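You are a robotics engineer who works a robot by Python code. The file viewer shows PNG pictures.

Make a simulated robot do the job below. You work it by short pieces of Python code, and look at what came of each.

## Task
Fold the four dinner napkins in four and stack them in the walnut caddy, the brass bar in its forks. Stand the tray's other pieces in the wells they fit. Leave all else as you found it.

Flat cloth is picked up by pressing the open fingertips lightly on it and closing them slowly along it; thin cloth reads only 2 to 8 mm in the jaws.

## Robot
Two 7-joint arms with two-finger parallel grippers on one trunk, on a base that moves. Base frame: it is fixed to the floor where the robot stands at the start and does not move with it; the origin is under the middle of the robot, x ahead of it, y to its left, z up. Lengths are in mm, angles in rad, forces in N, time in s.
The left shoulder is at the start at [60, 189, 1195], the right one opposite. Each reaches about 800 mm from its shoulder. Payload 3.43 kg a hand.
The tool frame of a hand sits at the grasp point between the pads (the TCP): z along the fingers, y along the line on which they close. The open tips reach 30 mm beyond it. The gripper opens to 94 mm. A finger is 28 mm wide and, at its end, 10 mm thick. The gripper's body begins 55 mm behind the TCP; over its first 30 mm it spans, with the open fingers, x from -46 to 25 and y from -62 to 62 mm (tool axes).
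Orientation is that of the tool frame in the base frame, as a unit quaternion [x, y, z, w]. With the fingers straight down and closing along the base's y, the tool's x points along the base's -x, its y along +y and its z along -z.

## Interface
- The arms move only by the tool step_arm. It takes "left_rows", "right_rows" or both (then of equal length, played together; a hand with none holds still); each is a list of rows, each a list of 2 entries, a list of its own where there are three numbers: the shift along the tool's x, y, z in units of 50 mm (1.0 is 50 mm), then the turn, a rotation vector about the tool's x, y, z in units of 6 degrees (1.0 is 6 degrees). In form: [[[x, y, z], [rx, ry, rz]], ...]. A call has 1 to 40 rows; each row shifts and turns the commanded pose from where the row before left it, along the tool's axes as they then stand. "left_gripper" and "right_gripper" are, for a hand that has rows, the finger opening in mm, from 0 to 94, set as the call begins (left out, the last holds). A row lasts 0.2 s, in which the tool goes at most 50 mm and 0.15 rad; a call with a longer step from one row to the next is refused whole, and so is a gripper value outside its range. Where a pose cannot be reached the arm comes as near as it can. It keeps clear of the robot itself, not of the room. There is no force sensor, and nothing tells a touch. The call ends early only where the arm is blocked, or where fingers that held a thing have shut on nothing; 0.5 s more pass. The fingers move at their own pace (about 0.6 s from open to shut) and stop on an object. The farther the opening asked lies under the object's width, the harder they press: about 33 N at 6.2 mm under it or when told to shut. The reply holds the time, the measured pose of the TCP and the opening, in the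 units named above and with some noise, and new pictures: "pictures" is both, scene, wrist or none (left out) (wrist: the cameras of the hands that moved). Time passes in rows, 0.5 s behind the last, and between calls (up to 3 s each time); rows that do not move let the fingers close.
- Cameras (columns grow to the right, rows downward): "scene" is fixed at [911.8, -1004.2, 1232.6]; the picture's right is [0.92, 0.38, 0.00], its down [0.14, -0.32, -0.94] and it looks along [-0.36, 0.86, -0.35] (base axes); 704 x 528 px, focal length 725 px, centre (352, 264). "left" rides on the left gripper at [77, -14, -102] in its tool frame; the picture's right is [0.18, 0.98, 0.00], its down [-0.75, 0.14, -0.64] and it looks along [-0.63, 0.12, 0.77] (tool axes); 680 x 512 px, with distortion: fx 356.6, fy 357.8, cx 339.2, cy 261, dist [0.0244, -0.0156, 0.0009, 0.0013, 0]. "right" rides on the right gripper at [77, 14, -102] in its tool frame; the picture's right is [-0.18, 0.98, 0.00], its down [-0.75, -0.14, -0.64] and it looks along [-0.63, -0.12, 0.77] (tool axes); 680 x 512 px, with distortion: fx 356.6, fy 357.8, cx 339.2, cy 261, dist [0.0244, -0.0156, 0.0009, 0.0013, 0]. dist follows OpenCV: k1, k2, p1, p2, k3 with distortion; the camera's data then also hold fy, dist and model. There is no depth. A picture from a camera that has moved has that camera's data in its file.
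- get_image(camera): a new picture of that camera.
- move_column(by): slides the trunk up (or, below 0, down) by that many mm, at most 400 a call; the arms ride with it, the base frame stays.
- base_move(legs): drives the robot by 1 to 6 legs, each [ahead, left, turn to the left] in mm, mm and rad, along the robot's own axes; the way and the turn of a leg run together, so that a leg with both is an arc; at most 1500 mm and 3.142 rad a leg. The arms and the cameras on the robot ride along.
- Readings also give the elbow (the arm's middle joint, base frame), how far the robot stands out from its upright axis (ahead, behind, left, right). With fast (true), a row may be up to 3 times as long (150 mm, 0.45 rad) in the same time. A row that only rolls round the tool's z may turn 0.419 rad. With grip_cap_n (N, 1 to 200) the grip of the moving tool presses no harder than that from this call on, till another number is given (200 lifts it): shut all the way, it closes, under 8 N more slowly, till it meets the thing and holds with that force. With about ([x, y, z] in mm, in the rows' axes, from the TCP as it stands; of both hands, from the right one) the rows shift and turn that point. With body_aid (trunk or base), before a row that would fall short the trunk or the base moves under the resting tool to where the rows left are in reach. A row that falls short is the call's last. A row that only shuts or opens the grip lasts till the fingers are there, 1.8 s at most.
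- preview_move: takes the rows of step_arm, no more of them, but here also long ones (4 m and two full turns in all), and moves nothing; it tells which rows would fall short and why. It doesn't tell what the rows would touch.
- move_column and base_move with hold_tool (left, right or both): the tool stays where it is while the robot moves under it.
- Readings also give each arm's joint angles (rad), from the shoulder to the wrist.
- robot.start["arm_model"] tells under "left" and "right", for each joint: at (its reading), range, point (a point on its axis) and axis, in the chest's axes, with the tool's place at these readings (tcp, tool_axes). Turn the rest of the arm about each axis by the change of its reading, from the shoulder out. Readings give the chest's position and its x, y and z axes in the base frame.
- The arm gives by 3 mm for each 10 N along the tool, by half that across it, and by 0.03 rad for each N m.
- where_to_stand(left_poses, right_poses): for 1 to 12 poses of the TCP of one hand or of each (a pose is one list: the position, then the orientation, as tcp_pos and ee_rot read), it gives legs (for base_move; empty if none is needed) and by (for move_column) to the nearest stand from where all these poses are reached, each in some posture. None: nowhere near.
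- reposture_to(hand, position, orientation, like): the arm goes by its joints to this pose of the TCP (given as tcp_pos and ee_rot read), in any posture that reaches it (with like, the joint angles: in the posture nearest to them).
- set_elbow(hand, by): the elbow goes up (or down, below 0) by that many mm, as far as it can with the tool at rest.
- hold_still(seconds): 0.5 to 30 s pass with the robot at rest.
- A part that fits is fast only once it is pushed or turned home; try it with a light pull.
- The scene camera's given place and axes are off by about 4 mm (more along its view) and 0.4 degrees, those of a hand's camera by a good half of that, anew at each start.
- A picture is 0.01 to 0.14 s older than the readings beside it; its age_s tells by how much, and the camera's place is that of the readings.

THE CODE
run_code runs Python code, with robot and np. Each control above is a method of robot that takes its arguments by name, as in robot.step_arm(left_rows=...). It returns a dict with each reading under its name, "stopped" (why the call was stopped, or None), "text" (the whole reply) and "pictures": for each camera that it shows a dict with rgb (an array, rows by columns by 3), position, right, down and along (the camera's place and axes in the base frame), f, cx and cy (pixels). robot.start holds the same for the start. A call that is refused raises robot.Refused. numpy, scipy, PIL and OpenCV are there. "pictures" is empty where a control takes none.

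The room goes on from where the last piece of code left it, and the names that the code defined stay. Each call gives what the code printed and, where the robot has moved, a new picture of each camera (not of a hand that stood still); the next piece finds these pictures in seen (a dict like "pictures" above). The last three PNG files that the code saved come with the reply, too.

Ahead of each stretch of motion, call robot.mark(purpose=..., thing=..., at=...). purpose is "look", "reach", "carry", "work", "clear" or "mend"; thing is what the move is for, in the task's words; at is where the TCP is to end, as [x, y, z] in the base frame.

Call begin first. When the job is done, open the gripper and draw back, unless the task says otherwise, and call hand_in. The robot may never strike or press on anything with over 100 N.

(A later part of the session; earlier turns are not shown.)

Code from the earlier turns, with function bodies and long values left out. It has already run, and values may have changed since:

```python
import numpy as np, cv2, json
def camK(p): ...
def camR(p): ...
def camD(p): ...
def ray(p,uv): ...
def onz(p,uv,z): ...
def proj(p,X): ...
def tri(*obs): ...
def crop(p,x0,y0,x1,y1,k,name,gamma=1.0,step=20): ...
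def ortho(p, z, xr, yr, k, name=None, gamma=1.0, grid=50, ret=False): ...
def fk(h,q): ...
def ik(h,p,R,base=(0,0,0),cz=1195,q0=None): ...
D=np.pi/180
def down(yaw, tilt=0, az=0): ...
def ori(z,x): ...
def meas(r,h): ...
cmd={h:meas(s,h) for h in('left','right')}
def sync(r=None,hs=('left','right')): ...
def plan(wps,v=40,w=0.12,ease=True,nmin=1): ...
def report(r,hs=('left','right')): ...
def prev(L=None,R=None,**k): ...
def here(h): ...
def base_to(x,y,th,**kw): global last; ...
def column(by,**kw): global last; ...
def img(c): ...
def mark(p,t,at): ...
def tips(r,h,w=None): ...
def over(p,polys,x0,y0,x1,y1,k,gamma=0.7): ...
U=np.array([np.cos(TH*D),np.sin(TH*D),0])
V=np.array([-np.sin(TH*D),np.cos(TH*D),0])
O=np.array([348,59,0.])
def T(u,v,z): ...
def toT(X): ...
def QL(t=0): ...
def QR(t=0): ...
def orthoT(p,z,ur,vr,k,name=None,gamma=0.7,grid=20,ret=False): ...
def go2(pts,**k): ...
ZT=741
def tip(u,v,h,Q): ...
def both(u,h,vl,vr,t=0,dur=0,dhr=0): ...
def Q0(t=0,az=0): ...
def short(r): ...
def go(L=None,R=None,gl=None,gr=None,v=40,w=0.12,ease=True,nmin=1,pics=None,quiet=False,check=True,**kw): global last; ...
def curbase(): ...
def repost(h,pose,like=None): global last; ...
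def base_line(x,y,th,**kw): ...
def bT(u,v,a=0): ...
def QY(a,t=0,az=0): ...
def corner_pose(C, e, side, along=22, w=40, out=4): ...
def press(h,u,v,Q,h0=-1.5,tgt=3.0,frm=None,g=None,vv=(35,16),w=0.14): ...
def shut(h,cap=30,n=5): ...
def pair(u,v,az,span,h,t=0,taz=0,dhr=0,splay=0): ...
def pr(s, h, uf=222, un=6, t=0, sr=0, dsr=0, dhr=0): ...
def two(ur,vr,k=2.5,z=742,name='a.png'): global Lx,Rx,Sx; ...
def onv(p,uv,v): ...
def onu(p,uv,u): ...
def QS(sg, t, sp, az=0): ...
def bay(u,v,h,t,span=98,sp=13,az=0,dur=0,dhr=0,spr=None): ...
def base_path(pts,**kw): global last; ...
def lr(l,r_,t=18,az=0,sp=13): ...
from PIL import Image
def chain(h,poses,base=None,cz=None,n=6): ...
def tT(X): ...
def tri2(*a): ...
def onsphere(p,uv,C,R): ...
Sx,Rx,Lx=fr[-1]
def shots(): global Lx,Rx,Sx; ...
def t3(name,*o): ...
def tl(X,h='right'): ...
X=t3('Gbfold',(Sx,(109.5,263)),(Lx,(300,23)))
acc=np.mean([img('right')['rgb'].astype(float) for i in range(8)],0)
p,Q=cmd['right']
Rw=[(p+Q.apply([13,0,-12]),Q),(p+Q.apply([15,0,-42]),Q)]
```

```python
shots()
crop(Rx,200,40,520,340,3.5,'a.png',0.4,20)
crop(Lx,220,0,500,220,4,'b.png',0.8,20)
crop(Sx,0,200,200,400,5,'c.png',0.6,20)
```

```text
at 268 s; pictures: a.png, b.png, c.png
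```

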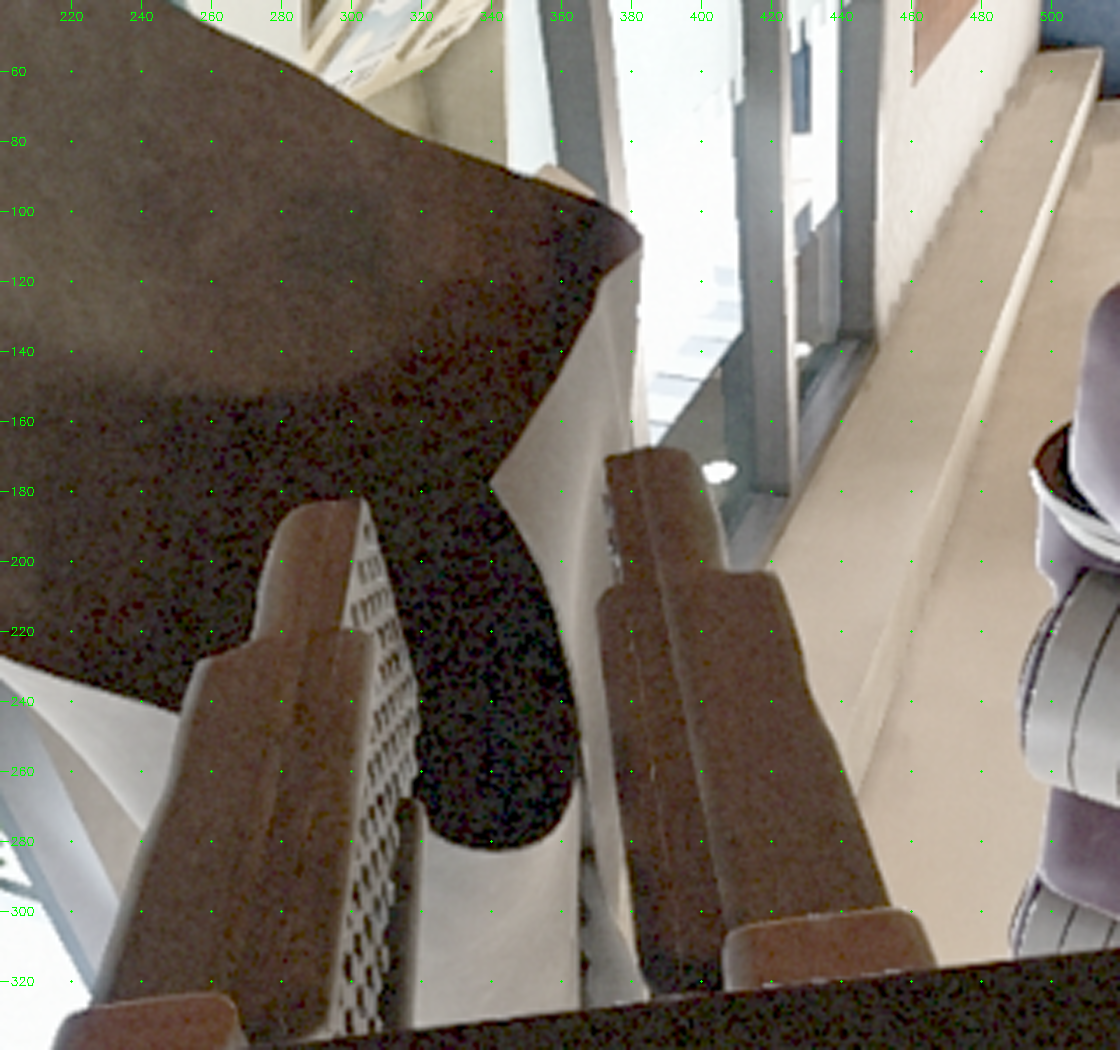

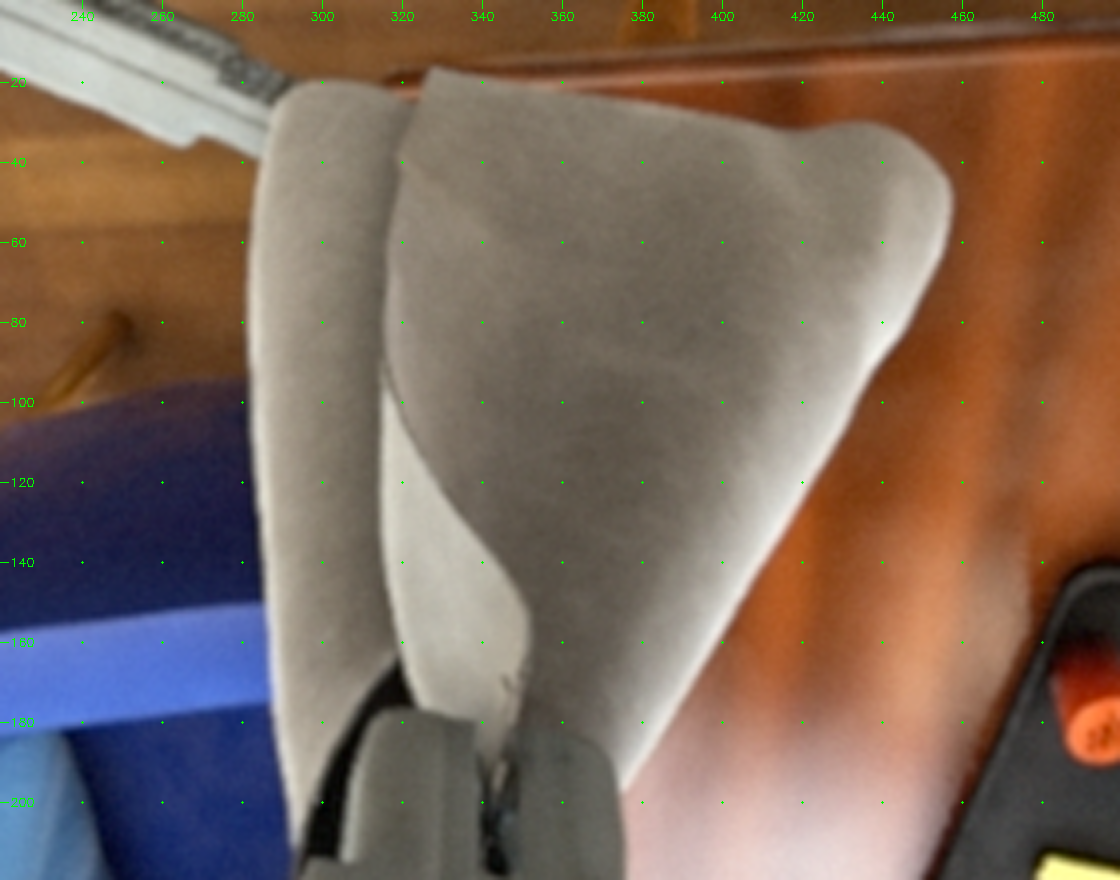

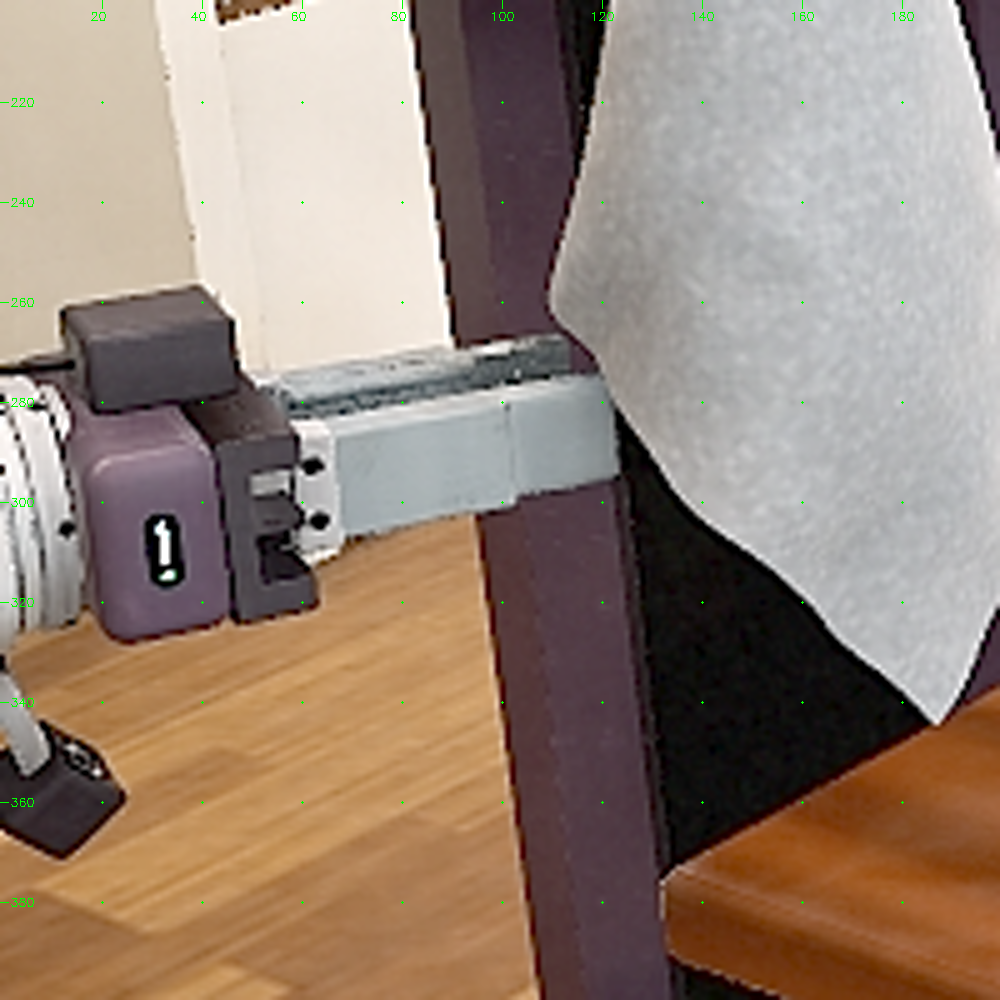

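```python
X=t3('Gd',(Lx,(327,16)),(Rx,(340,177.5))); print(tl(X))
p,Q=cmd['right']
Rw=[(p+Q.apply([1,3,16]),Q),(p+Q.apply([1,5,44]),Q)]
mark('reach','grey napkin',Rw[-1][0])
r=go(R=Rw,v=14)
shots()
crop(Rx,200,40,520,340,3.5,'a.png',0.4,20)
crop(Lx,220,0,500,220,4,'b.png',0.8,20)
```

```text
Gd [ -20.5 -335.7  124. ] [2.2, 2.2] R 244
[ 0.9 -3.9 22.4]
right pos [ 271.4 -273.1  864.8] err [ 1.6  0.1 -0.4] aerr 0.003 grip 25.5 q [0.045, 1.297, 0.499, 1.042, -1.979, -1.66, 0.278]
at 269 s; pictures: scene, right, a.png, b.png
```

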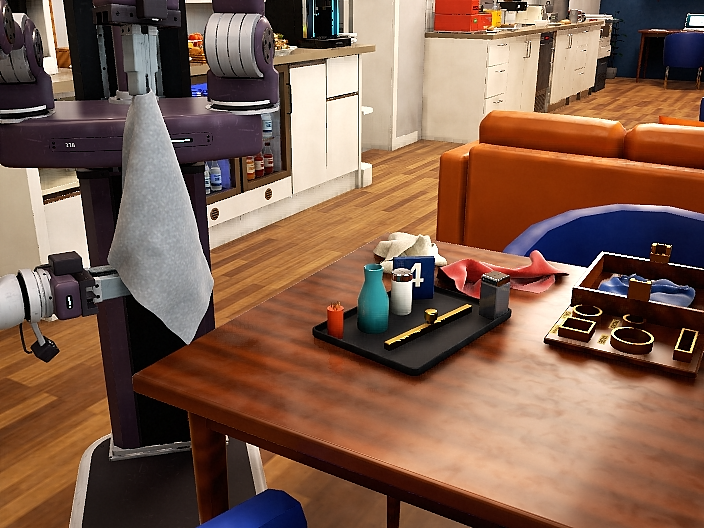

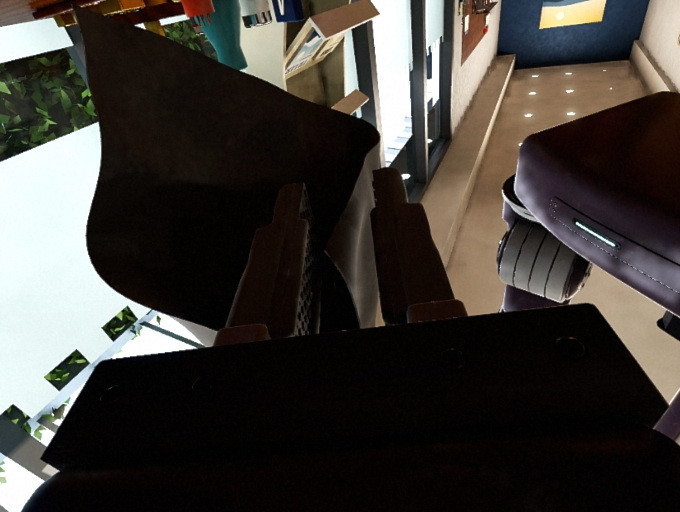

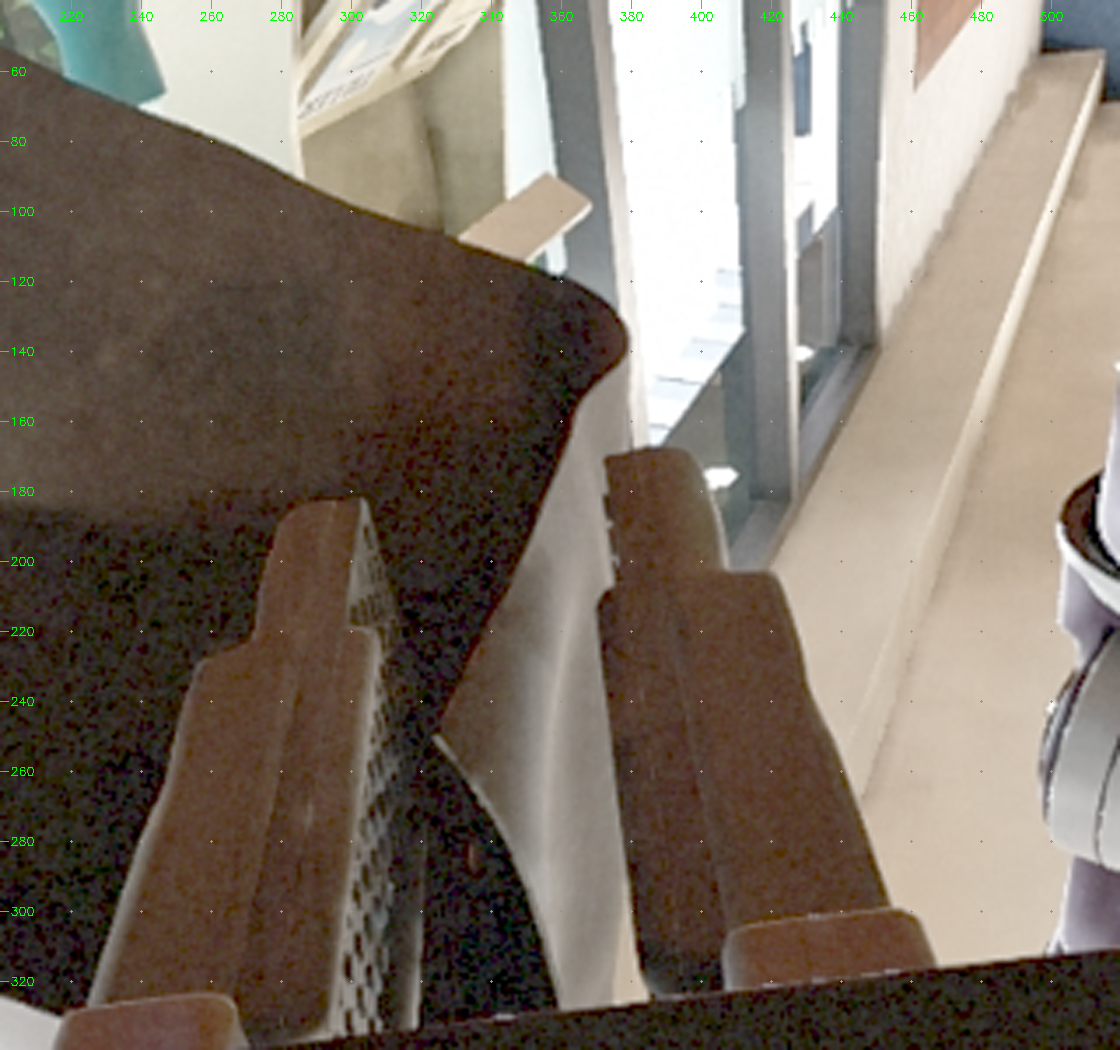

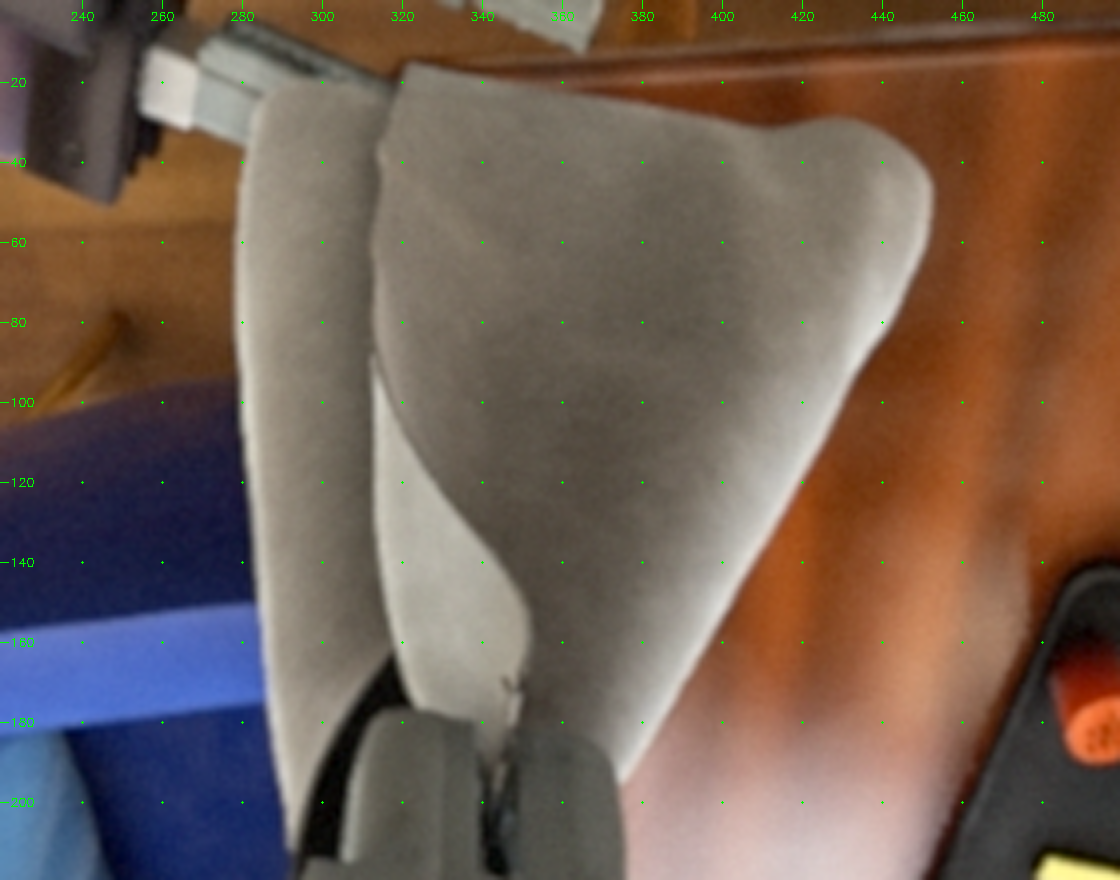

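```python
p,Q=cmd['right']
r=go(R=[(p+Q.apply([-9,-1,0]),Q)],v=14,quiet=True)
r=shut('right',20,4)
shots()
crop(Rx,200,40,520,340,3.5,'a.png',0.4,20)
crop(Lx,220,0,500,220,4,'b.png',0.8,20)
```

```text
right pos [ 272.  -273.3  873.6] err [ 1.1  0.1 -0.6] aerr 0.002 grip 5.9 q [0.045, 1.262, 0.508, 1.068, -1.979, -1.656, 0.276]
at 272 s; pictures: scene, right, a.png, b.png
```

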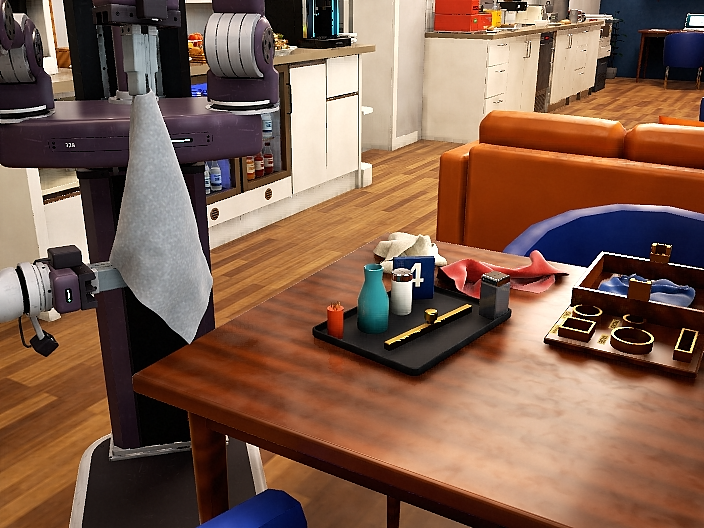

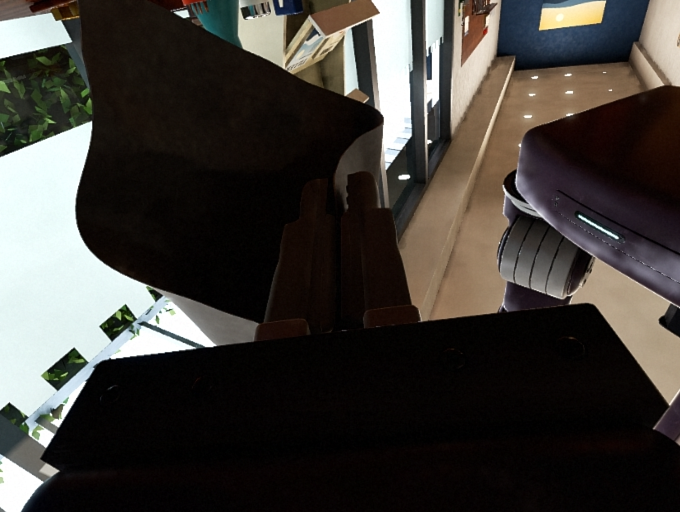

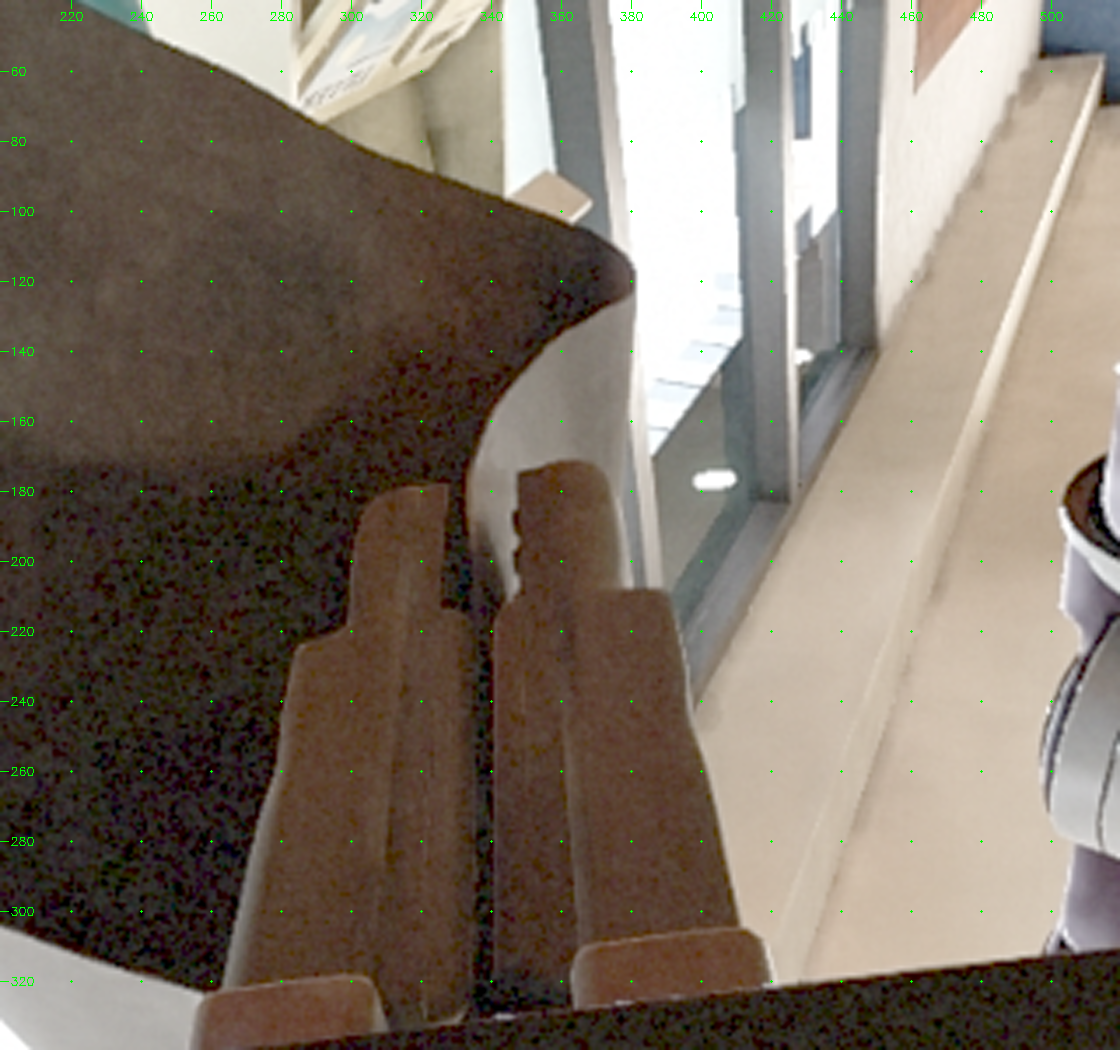

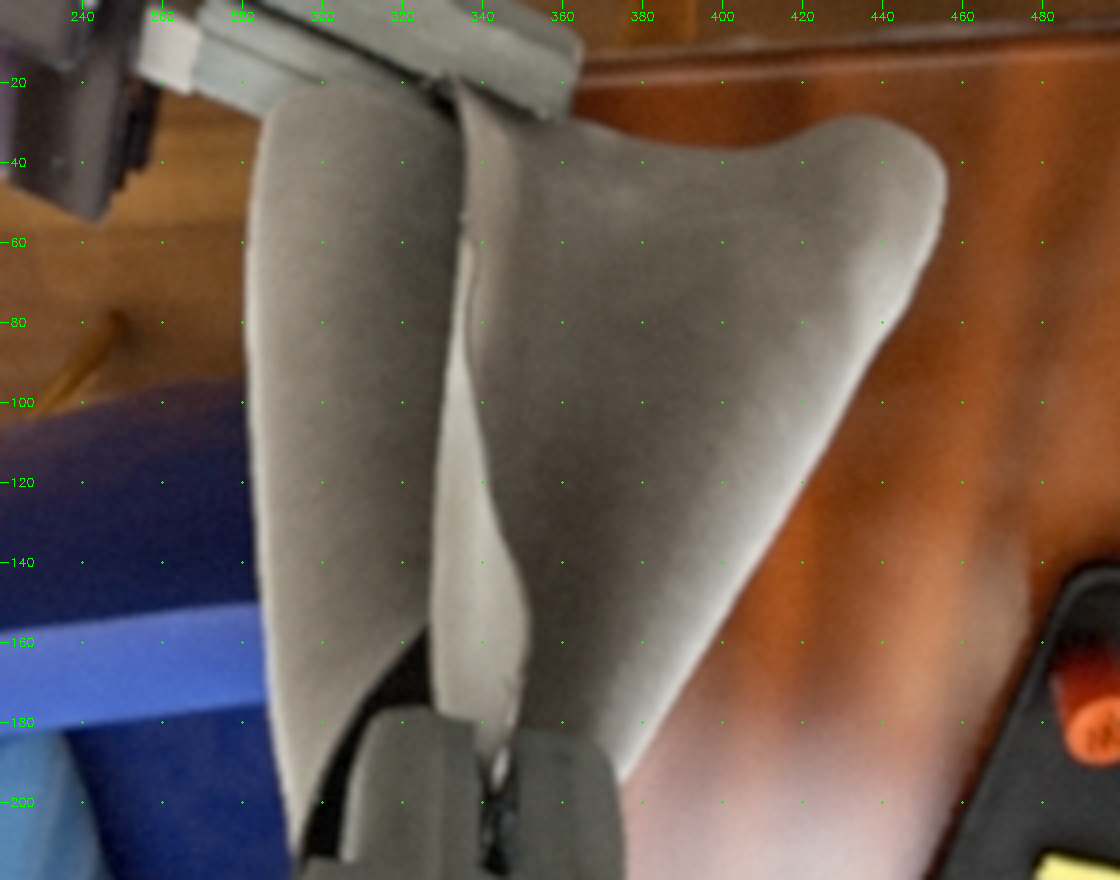

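```python
print(robot.get_image(camera='right').keys())
def tips(h): return tT(cmd[h][0]+cmd[h][1].apply([0,0,30]))
print(tips('left'),tips('right'))
def line(Rp_,phi,psi,sp): return np.array(Rp_)+sp*np.array([np.cos(phi*D)*np.cos(psi*D),np.cos(phi*D)*np.sin(psi*D),np.sin(phi*D)])
R1_=(-25,-365,160);R2_=(-5,-405,212);R3_=(27,-410,250)
Lw=[tip(*line(R1_,56,42,238),QY(18,18,-55)),tip(*line(R2_,26,15,240),QY(55,28,-52)),tip(*line(R3_,0,0,242),QY(82,32,-50))]
Rw=[tip(*R1_,QY(42,60,45)),tip(*R2_,QY(15,36,38)),tip(*R3_,QY(0,20,70))]
chain('left',Lw); chain('right',Rw+[tip(27,-400,135,QY(0,18,80)),tip(27,-200,122,QY(0,18,80)),tip(27,-320,24,QY(0,22,85))])
rows,traj=plan({'left':Lw,'right':Rw},35,0.12)
tp={h:np.array([traj[h][0][i]+traj[h][1][i].apply([0,0,30]) for i in range(len(traj[h][0]))]) for h in traj}
print(np.linalg.norm(tp['left']-tp['right'],axis=1).round())
print(robot.preview_move(left_rows=rows['left'],right_rows=rows['right'])['text'])
```

```text
dict_keys(['stopped', 'text', 'taken', 'pictures'])
[  -0. -300.  365.] [ -18.8 -312.5  132.2]
left 0.0 [-0.26, -0.14, 0.48, 1.82, -0.04, 0.67, 1.39]
left 0.0 [-0.09, 0.23, 0.49, 1.49, 0.03, 0.45, 1.82]
left 0.0 [-0.08, 0.6, 0.44, 1.19, 0.01, 0.35, 2.29]
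right 0.0 [0.14, 0.69, 0.65, 1.54, -1.85, -1.1, 0.34]
right 0.0 [-0.01, 0.49, 0.41, 1.71, -2.11, -0.75, 1.24]
right 0.0 [-0.18, 0.69, 0.13, 1.43, -2.74, -1.03, 2.31]
right 0.0 [-0.22, 0.9, 0.2, 1.37, -2.75, -0.84, 2.29]
right 0.0 [-0.65, 0.72, 0.34, 1.64, -2.48, -0.53, 2.42]
right 0.0 [-0.35, 1.1, 0.3, 1.3, -2.54, -0.67, 2.19]
[234. 233. 233. 233. 234. 236. 238. 239. 238. 237. 238. 239. 241. 241. 240. 241. 242.]
every row is in reach
at 272 s; pictures: scene
```

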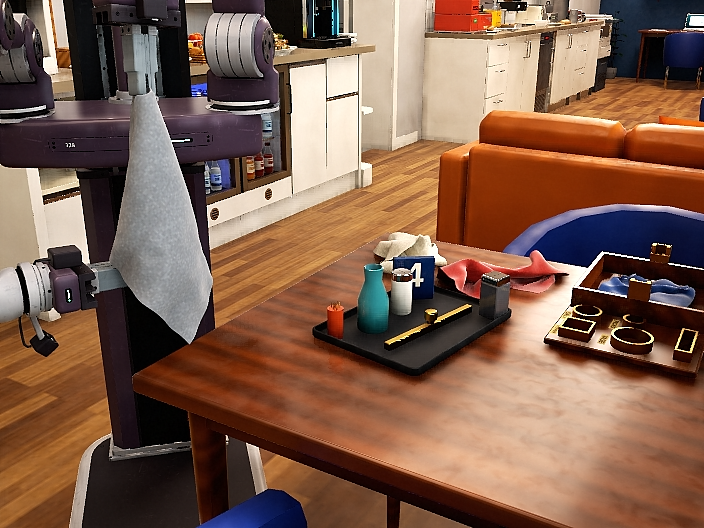

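```python
mark('work','grey napkin',Lw[-1][0])
r=go(L=Lw,R=Rw,v=35,w=0.12)
```

```text
left pos [ 551.4 -368.9 1016.3] err [ 1.4  1.5 -0.1] aerr 0.006 grip 2.2 q [-0.065, 0.614, 0.389, 1.258, 0.03, 0.318, 2.264]
right pos [ 315.8 -358.9 1019.2] err [1.8 1.  0. ] aerr 0.005 grip 5.9 q [-0.197, 0.665, 0.178, 1.405, -2.745, -1.016, 2.32]
at 276 s; pictures: scene, right, left
```

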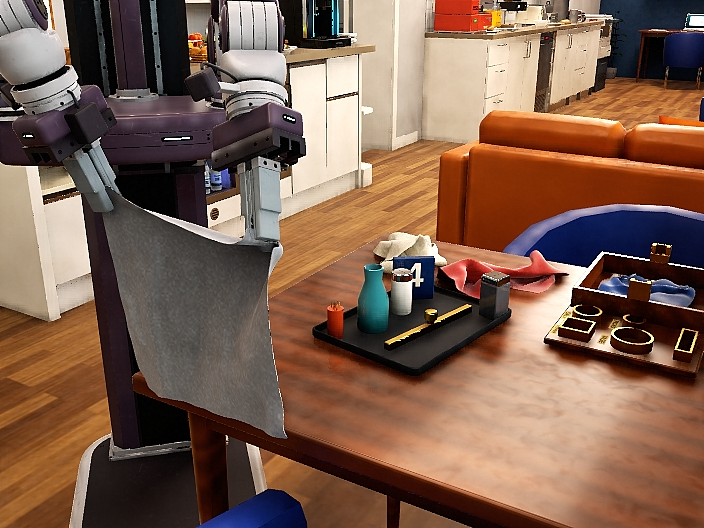

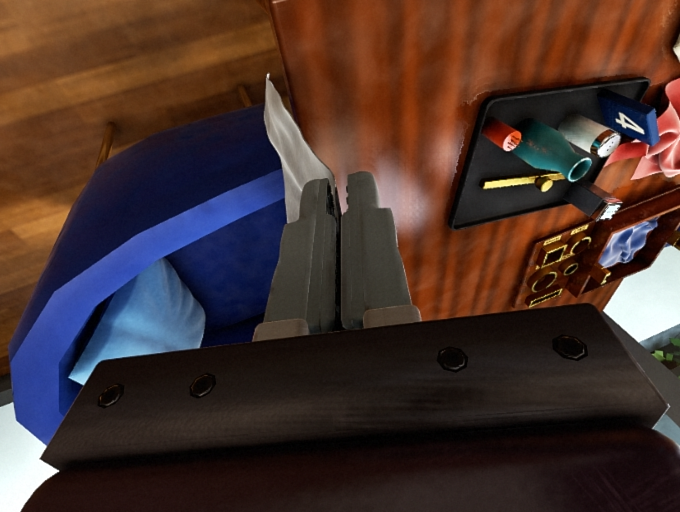

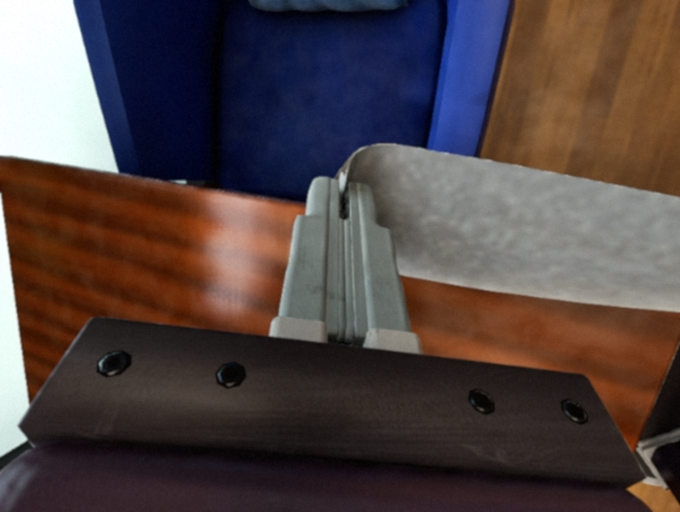

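```python
shots()
crop(Sx,20,100,420,480,3,'a.png',0.8,20)
Image.fromarray(np.hstack([Lx['rgb'],Rx['rgb']])).save('b.png')
```

```text
at 277 s; pictures: a.png, b.png
```

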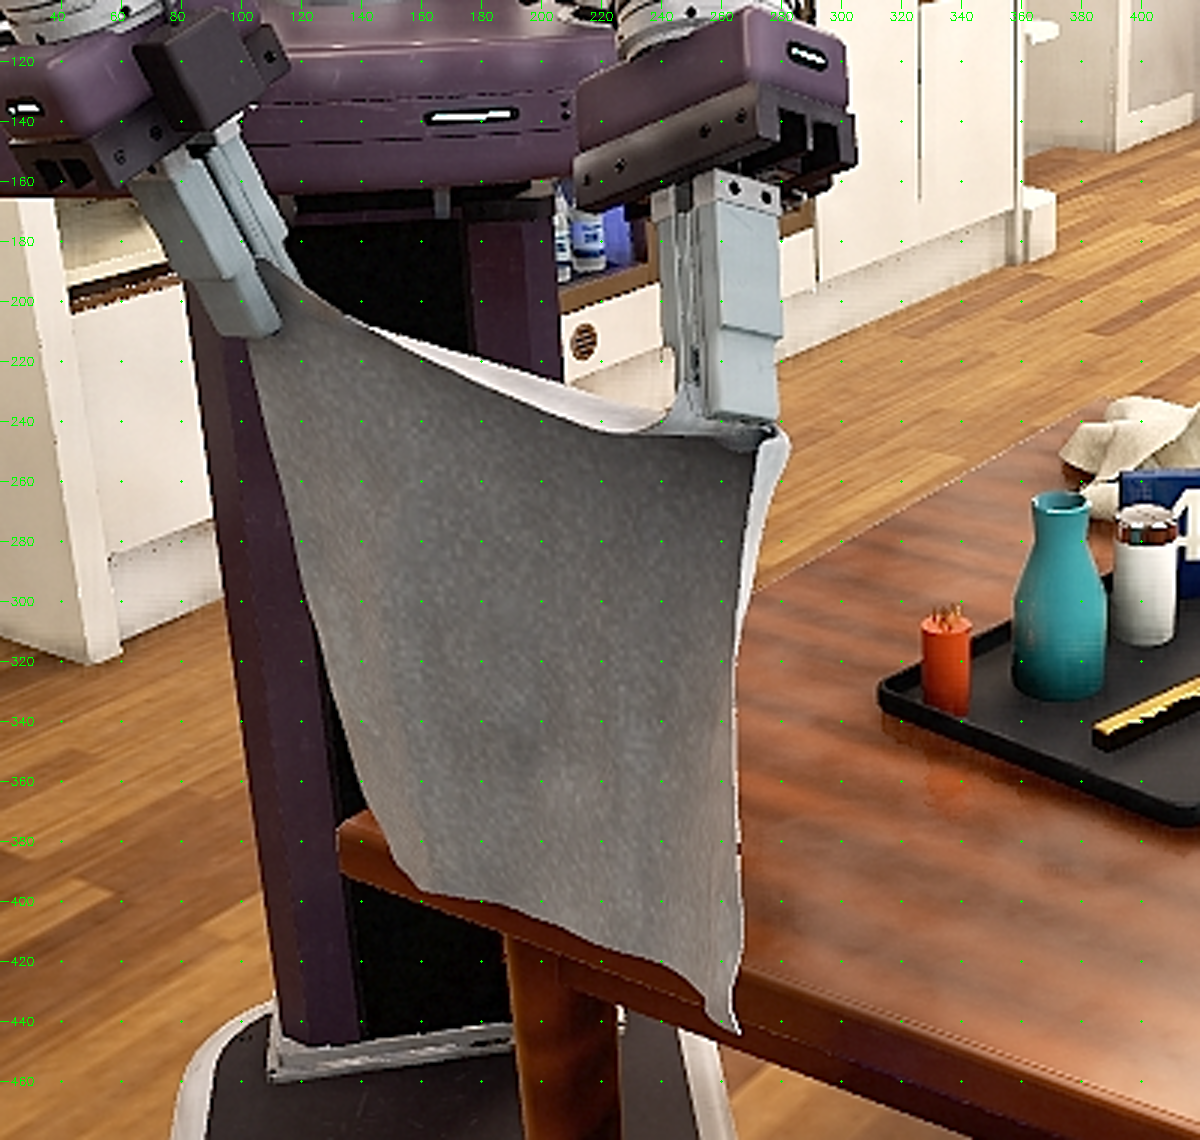

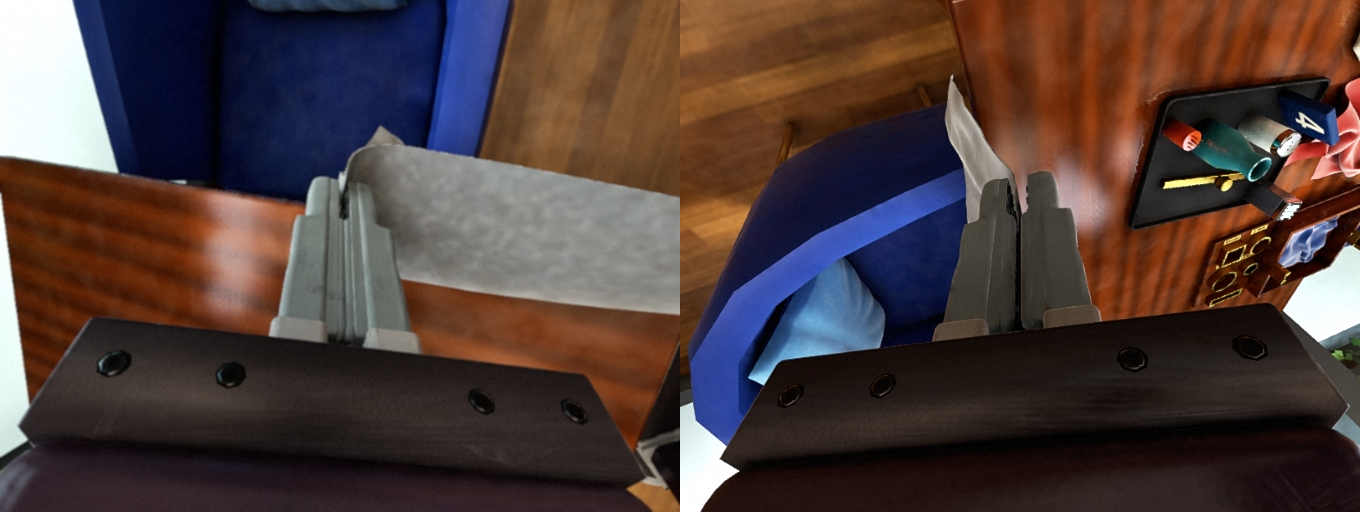

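```python
shots()
crop(Sx,120,340,300,460,6,'a.png',0.8,10)
crop(Rx,230,50,400,240,5,'b.png',0.6,10)
crop(Lx,300,90,480,230,5,'c.png',0.6,10)
for uv in[(160,396),(152,385),(185,400),(215,412),(245,423),(266,444)]:
    print(uv,[tT(onv(Sx,uv,v)) for v in(-400,-420)])
```

```text
(160, 396) [array([-204.8, -491.6,    4. ]), array([-180.5, -508.4,   20.9])]
(152, 385) [array([-217.1, -493.3,   16.5]), array([-192.4, -510.1,   33. ])]
(185, 400) [array([-161.6, -485.6,   11.5]), array([-138.9, -502.7,   28.1])]
(215, 412) [array([-113.5, -479. ,    9.5]), array([ -92.4, -496.3,   26.3])]
(245, 423) [array([ -67.6, -472.7,    9.1]), array([ -48.1, -490.2,   25.8])]
(266, 444) [array([ -37.7, -468.5,   -9.9]), array([ -19.3, -486.2,    7.5])]
at 277 s; pictures: a.png, b.png, c.png
```

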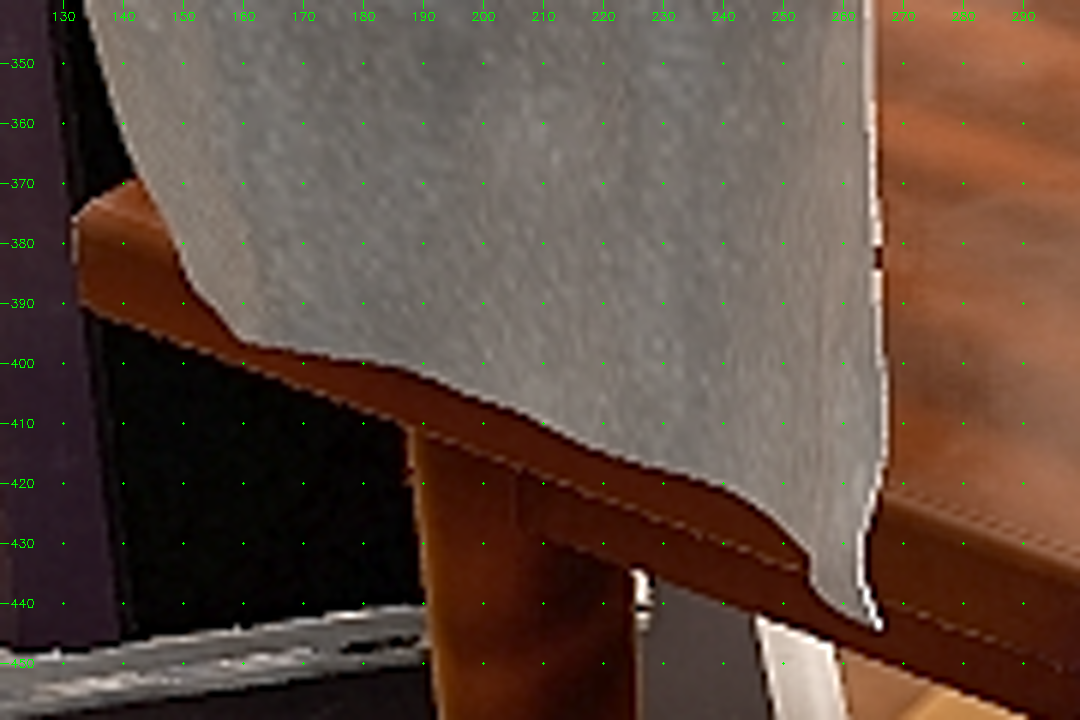

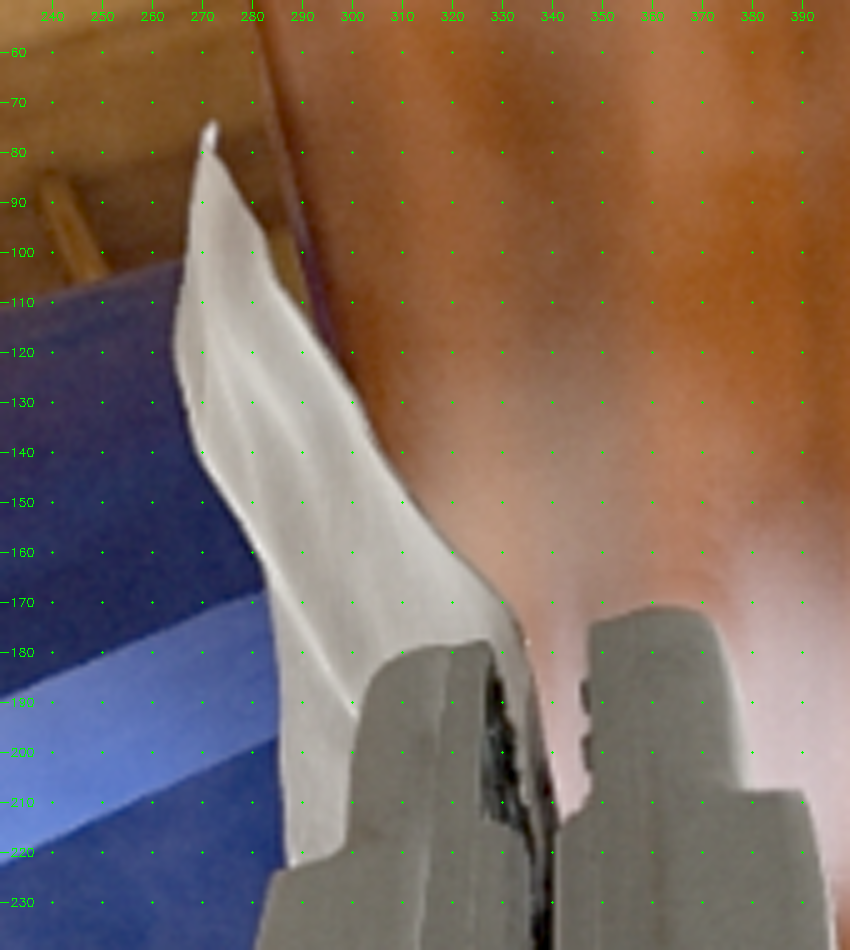

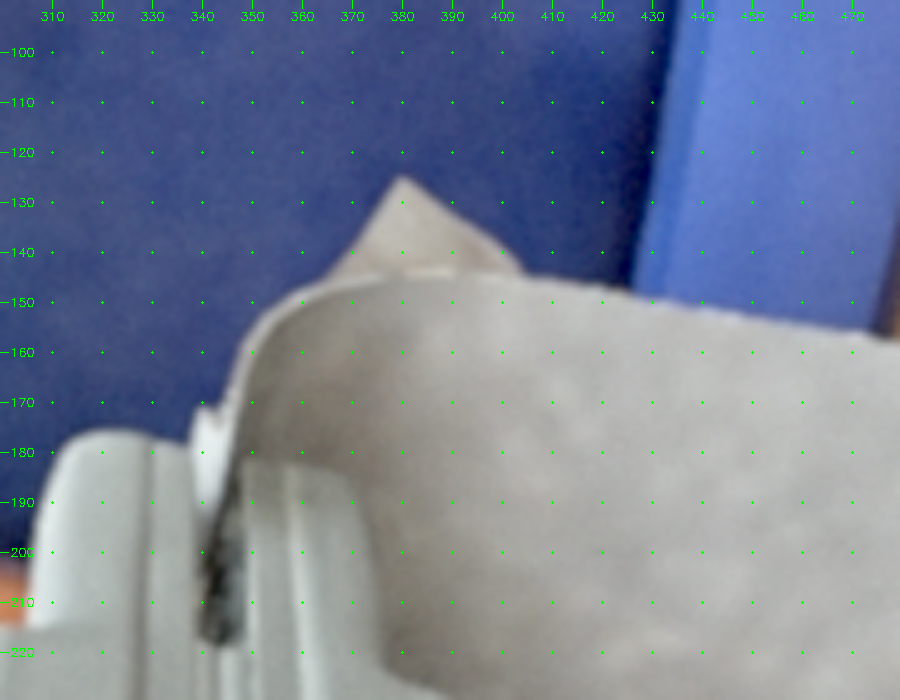

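```python
t3('Gb',(Sx,(266,444)),(Lx,(380,125)))
t3('Gc',(Sx,(160,396)),(Rx,(272,74)))
t3('Gc',(Sx,(151,385)),(Rx,(272,74)))
def onV(p,uv,v):
    o,d=ray(p,uv); return o+d*(v-(o-O)@V)/(d@V)
def onU(p,uv,u):
    o,d=ray(p,uv); return o+d*(u-(o-O)@U)/(d@U)
for uv in[(160,396),(152,385),(185,400),(215,412),(245,423),(106,186)]:
    print(uv,[tT(onV(Sx,uv,v)) for v in(-400,-420)])
for uv in [(290,80),(297,118),(282,60)]: print(tT(onz(Rx,uv,ZT)))
```

```text
Gb [ 301.5 -462.7   47.4] [4.1, 4.1] R 467
Gc [  57.5 -388.   -11.2] [5.3, 5.3] R 391
Gc [  50.6 -392.     6.6] [3.0, 3.0] R 373
(160, 396) [array([  78., -400.,    4.]), array([  99.7, -420. ,   20.9])]
(152, 385) [array([  65.6, -400. ,   16.5]), array([  87.7, -420. ,   33. ])]
(185, 400) [array([ 121.6, -400. ,   11.5]), array([ 141.8, -420. ,   28.1])]
(215, 412) [array([ 170.2, -400. ,    9.5]), array([ 188.7, -420. ,   26.3])]
(245, 423) [array([ 216.5, -400. ,    9.1]), array([ 233.4, -420. ,   25.8])]
(106, 186) [array([  24.9, -400. ,  274.6]), array([  48.5, -420. ,  282.1])]
[  60.5 -378.4    0. ]
[  97.7 -381.1    0. ]
[  42.  -381.1    0. ]
at 277 s; pictures: none, as the robot has not moved
```

```python
QLg=QY(85,30,-50); QRg=QY(0,18,80)
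def pg(s,h,ds=12,dh=-14,un=15,sp=243,Ql=None,Qr=None): return tip(un+sp,-(s+ds),h+dh,Ql or QLg),tip(un,-s,h,Qr or QRg)
pts=[pg(400,175,0,-20),pg(330,138,8,-18),pg(194,122,14,-14)]
mark('work','grey napkin',pts[-1][1][0])
r=go2(pts,v=[30,28,22],w=0.12)
shots()
crop(Sx,100,240,400,440,4,'a.png',0.8,20)
Image.fromarray(np.hstack([Lx['rgb'],Rx['rgb']])).save('b.png')
```

```text
left pos [ 568.2 -167.7  875. ] err [1.  1.9 0. ] aerr 0.005 grip 2.2 q [0.298, 0.04, 1.66, 0.815, 0.946, 0.229, 1.089]
right pos [ 335.7 -143.6  890.7] err [ 2.2  0.5 -0.8] aerr 0.005 grip 5.9 q [-0.675, 0.654, 0.431, 1.632, -2.452, -0.503, 2.407]
at 281 s; pictures: scene, right, left, a.png, b.png
```

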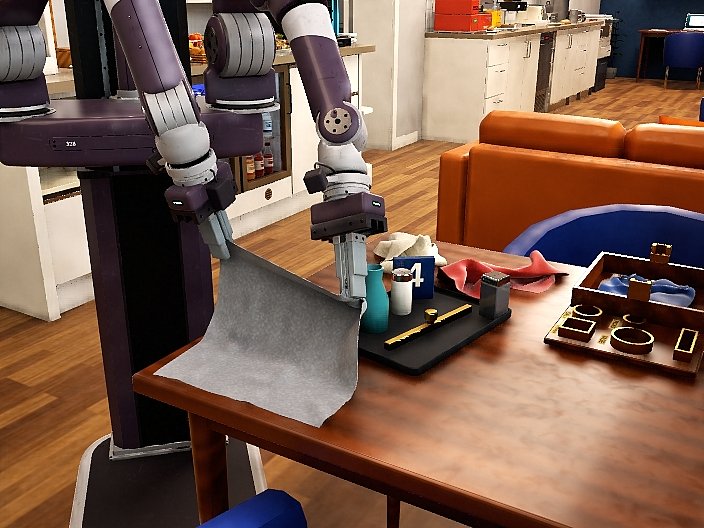

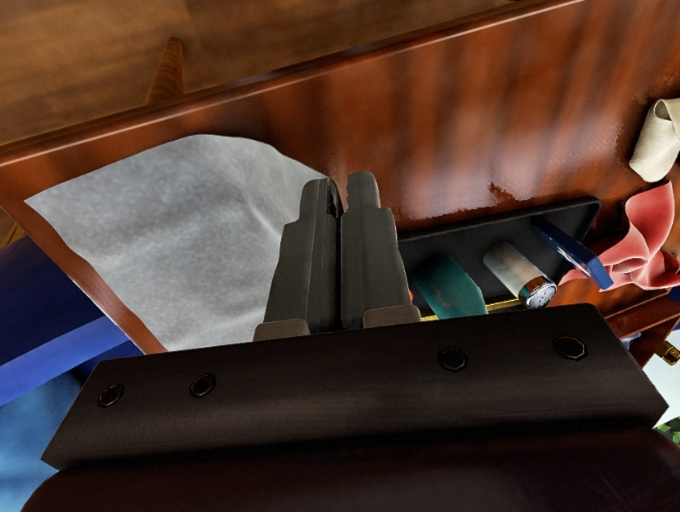

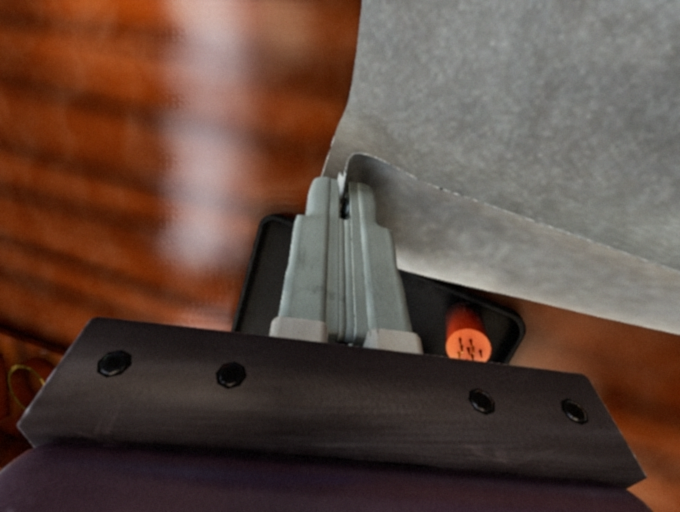

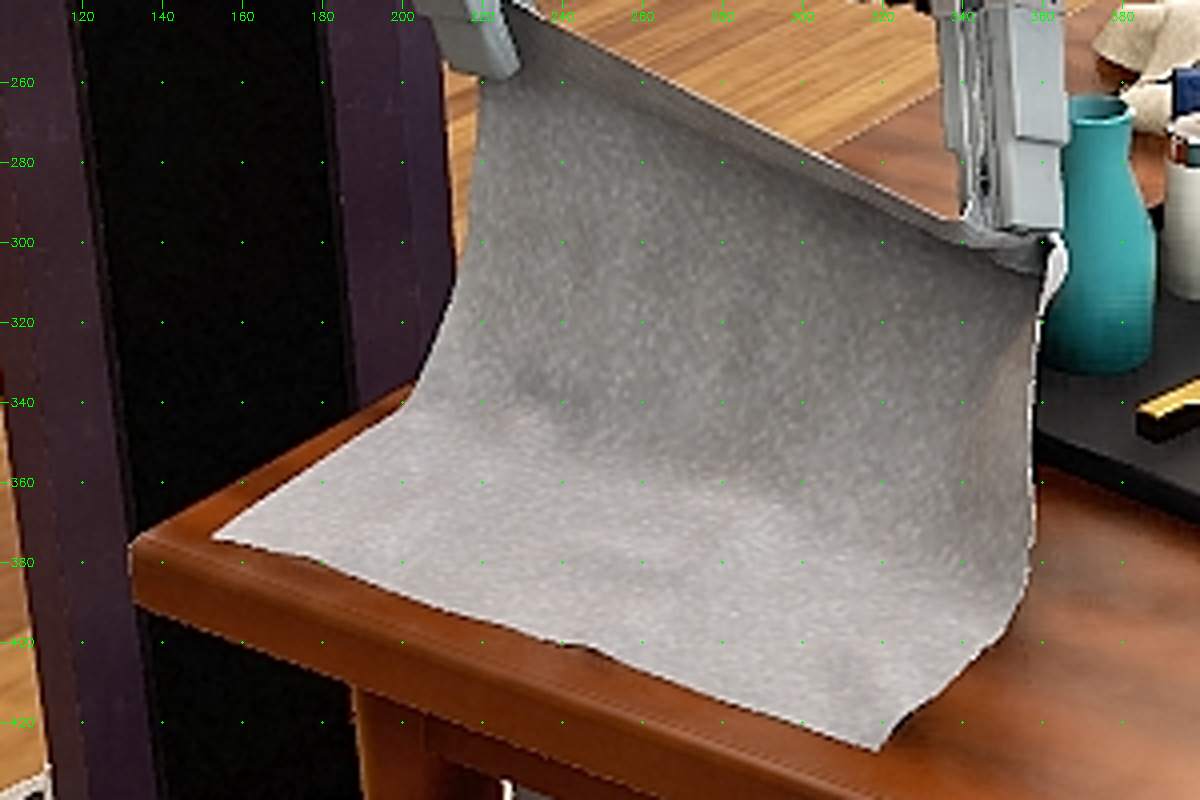

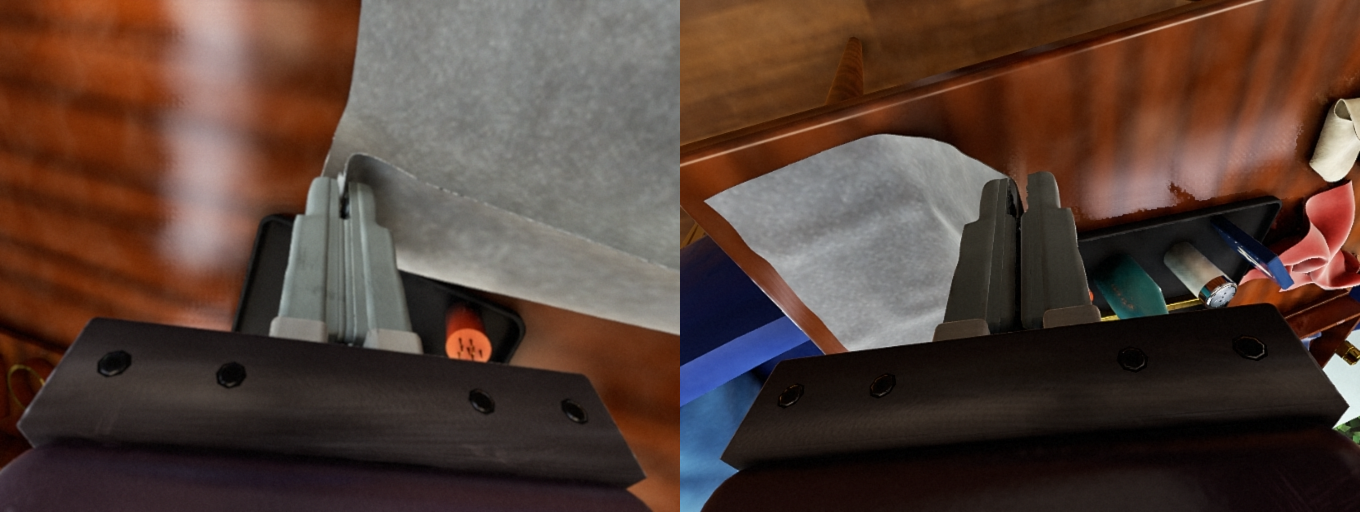

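```python
print('Gc R',tT(onz(Rx,(24.5,201),742)),'S',tT(onz(Sx,(153,374),742)))
print('Gb S',tT(onz(Sx,(319,427),743)))
for uv in[(100,168),(190,135),(100,275),(160,345)]: print('R',uv,tT(onz(Rx,uv,742)))
for uv in[(200,342),(245,401),(350,398)]: print('S',uv,tT(onz(Sx,uv,742)))
for uv in[(361,0),(355,60),(350,95)]: print('L',uv,tT(onz(Lx,uv,743)))
print('table corner/edge R',[tT(onz(Rx,uv,741)) for uv in[(0,160),(200,97),(400,42),(60,270),(130,345)]])
print(tips('left'),tips('right'))
# where the top corner sits in each hand
o,d=ray(Sx,(106,186))
```

```text
Gc R [  22.5 -365.     1. ] S [  24.3 -358.8    1. ]
Gb S [ 291.3 -353.3    2. ]
R (100, 168) [  16.8 -315.3    1. ]
R (190, 135) [  13.4 -256.6    1. ]
R (100, 275) [  90.6 -360.9    1. ]
R (160, 345) [ 182.3 -363.2    1. ]
S (200, 342) [  14.4 -252.4    1. ]
S (245, 401) [ 176.7 -350.3    1. ]
S (350, 398) [ 288.7 -275.9    1. ]
L (361, 0) [ 294.  -315.8    2. ]
L (355, 60) [ 291.9 -282.3    2. ]
L (350, 95) [ 291.6 -261.2    2. ]
table corner/edge R [array([  -3.3, -360. ,    0. ]), array([  -5.6, -241.6,    0. ]), array([  -3.7, -109.1,    0. ]), array([  76.5, -380.7,    0. ]), array([ 170.2, -383.9,    0. ])]
[ 258. -208.  108.] [  15. -194.  122.]
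at 281 s; pictures: none, as the robot has not moved
```

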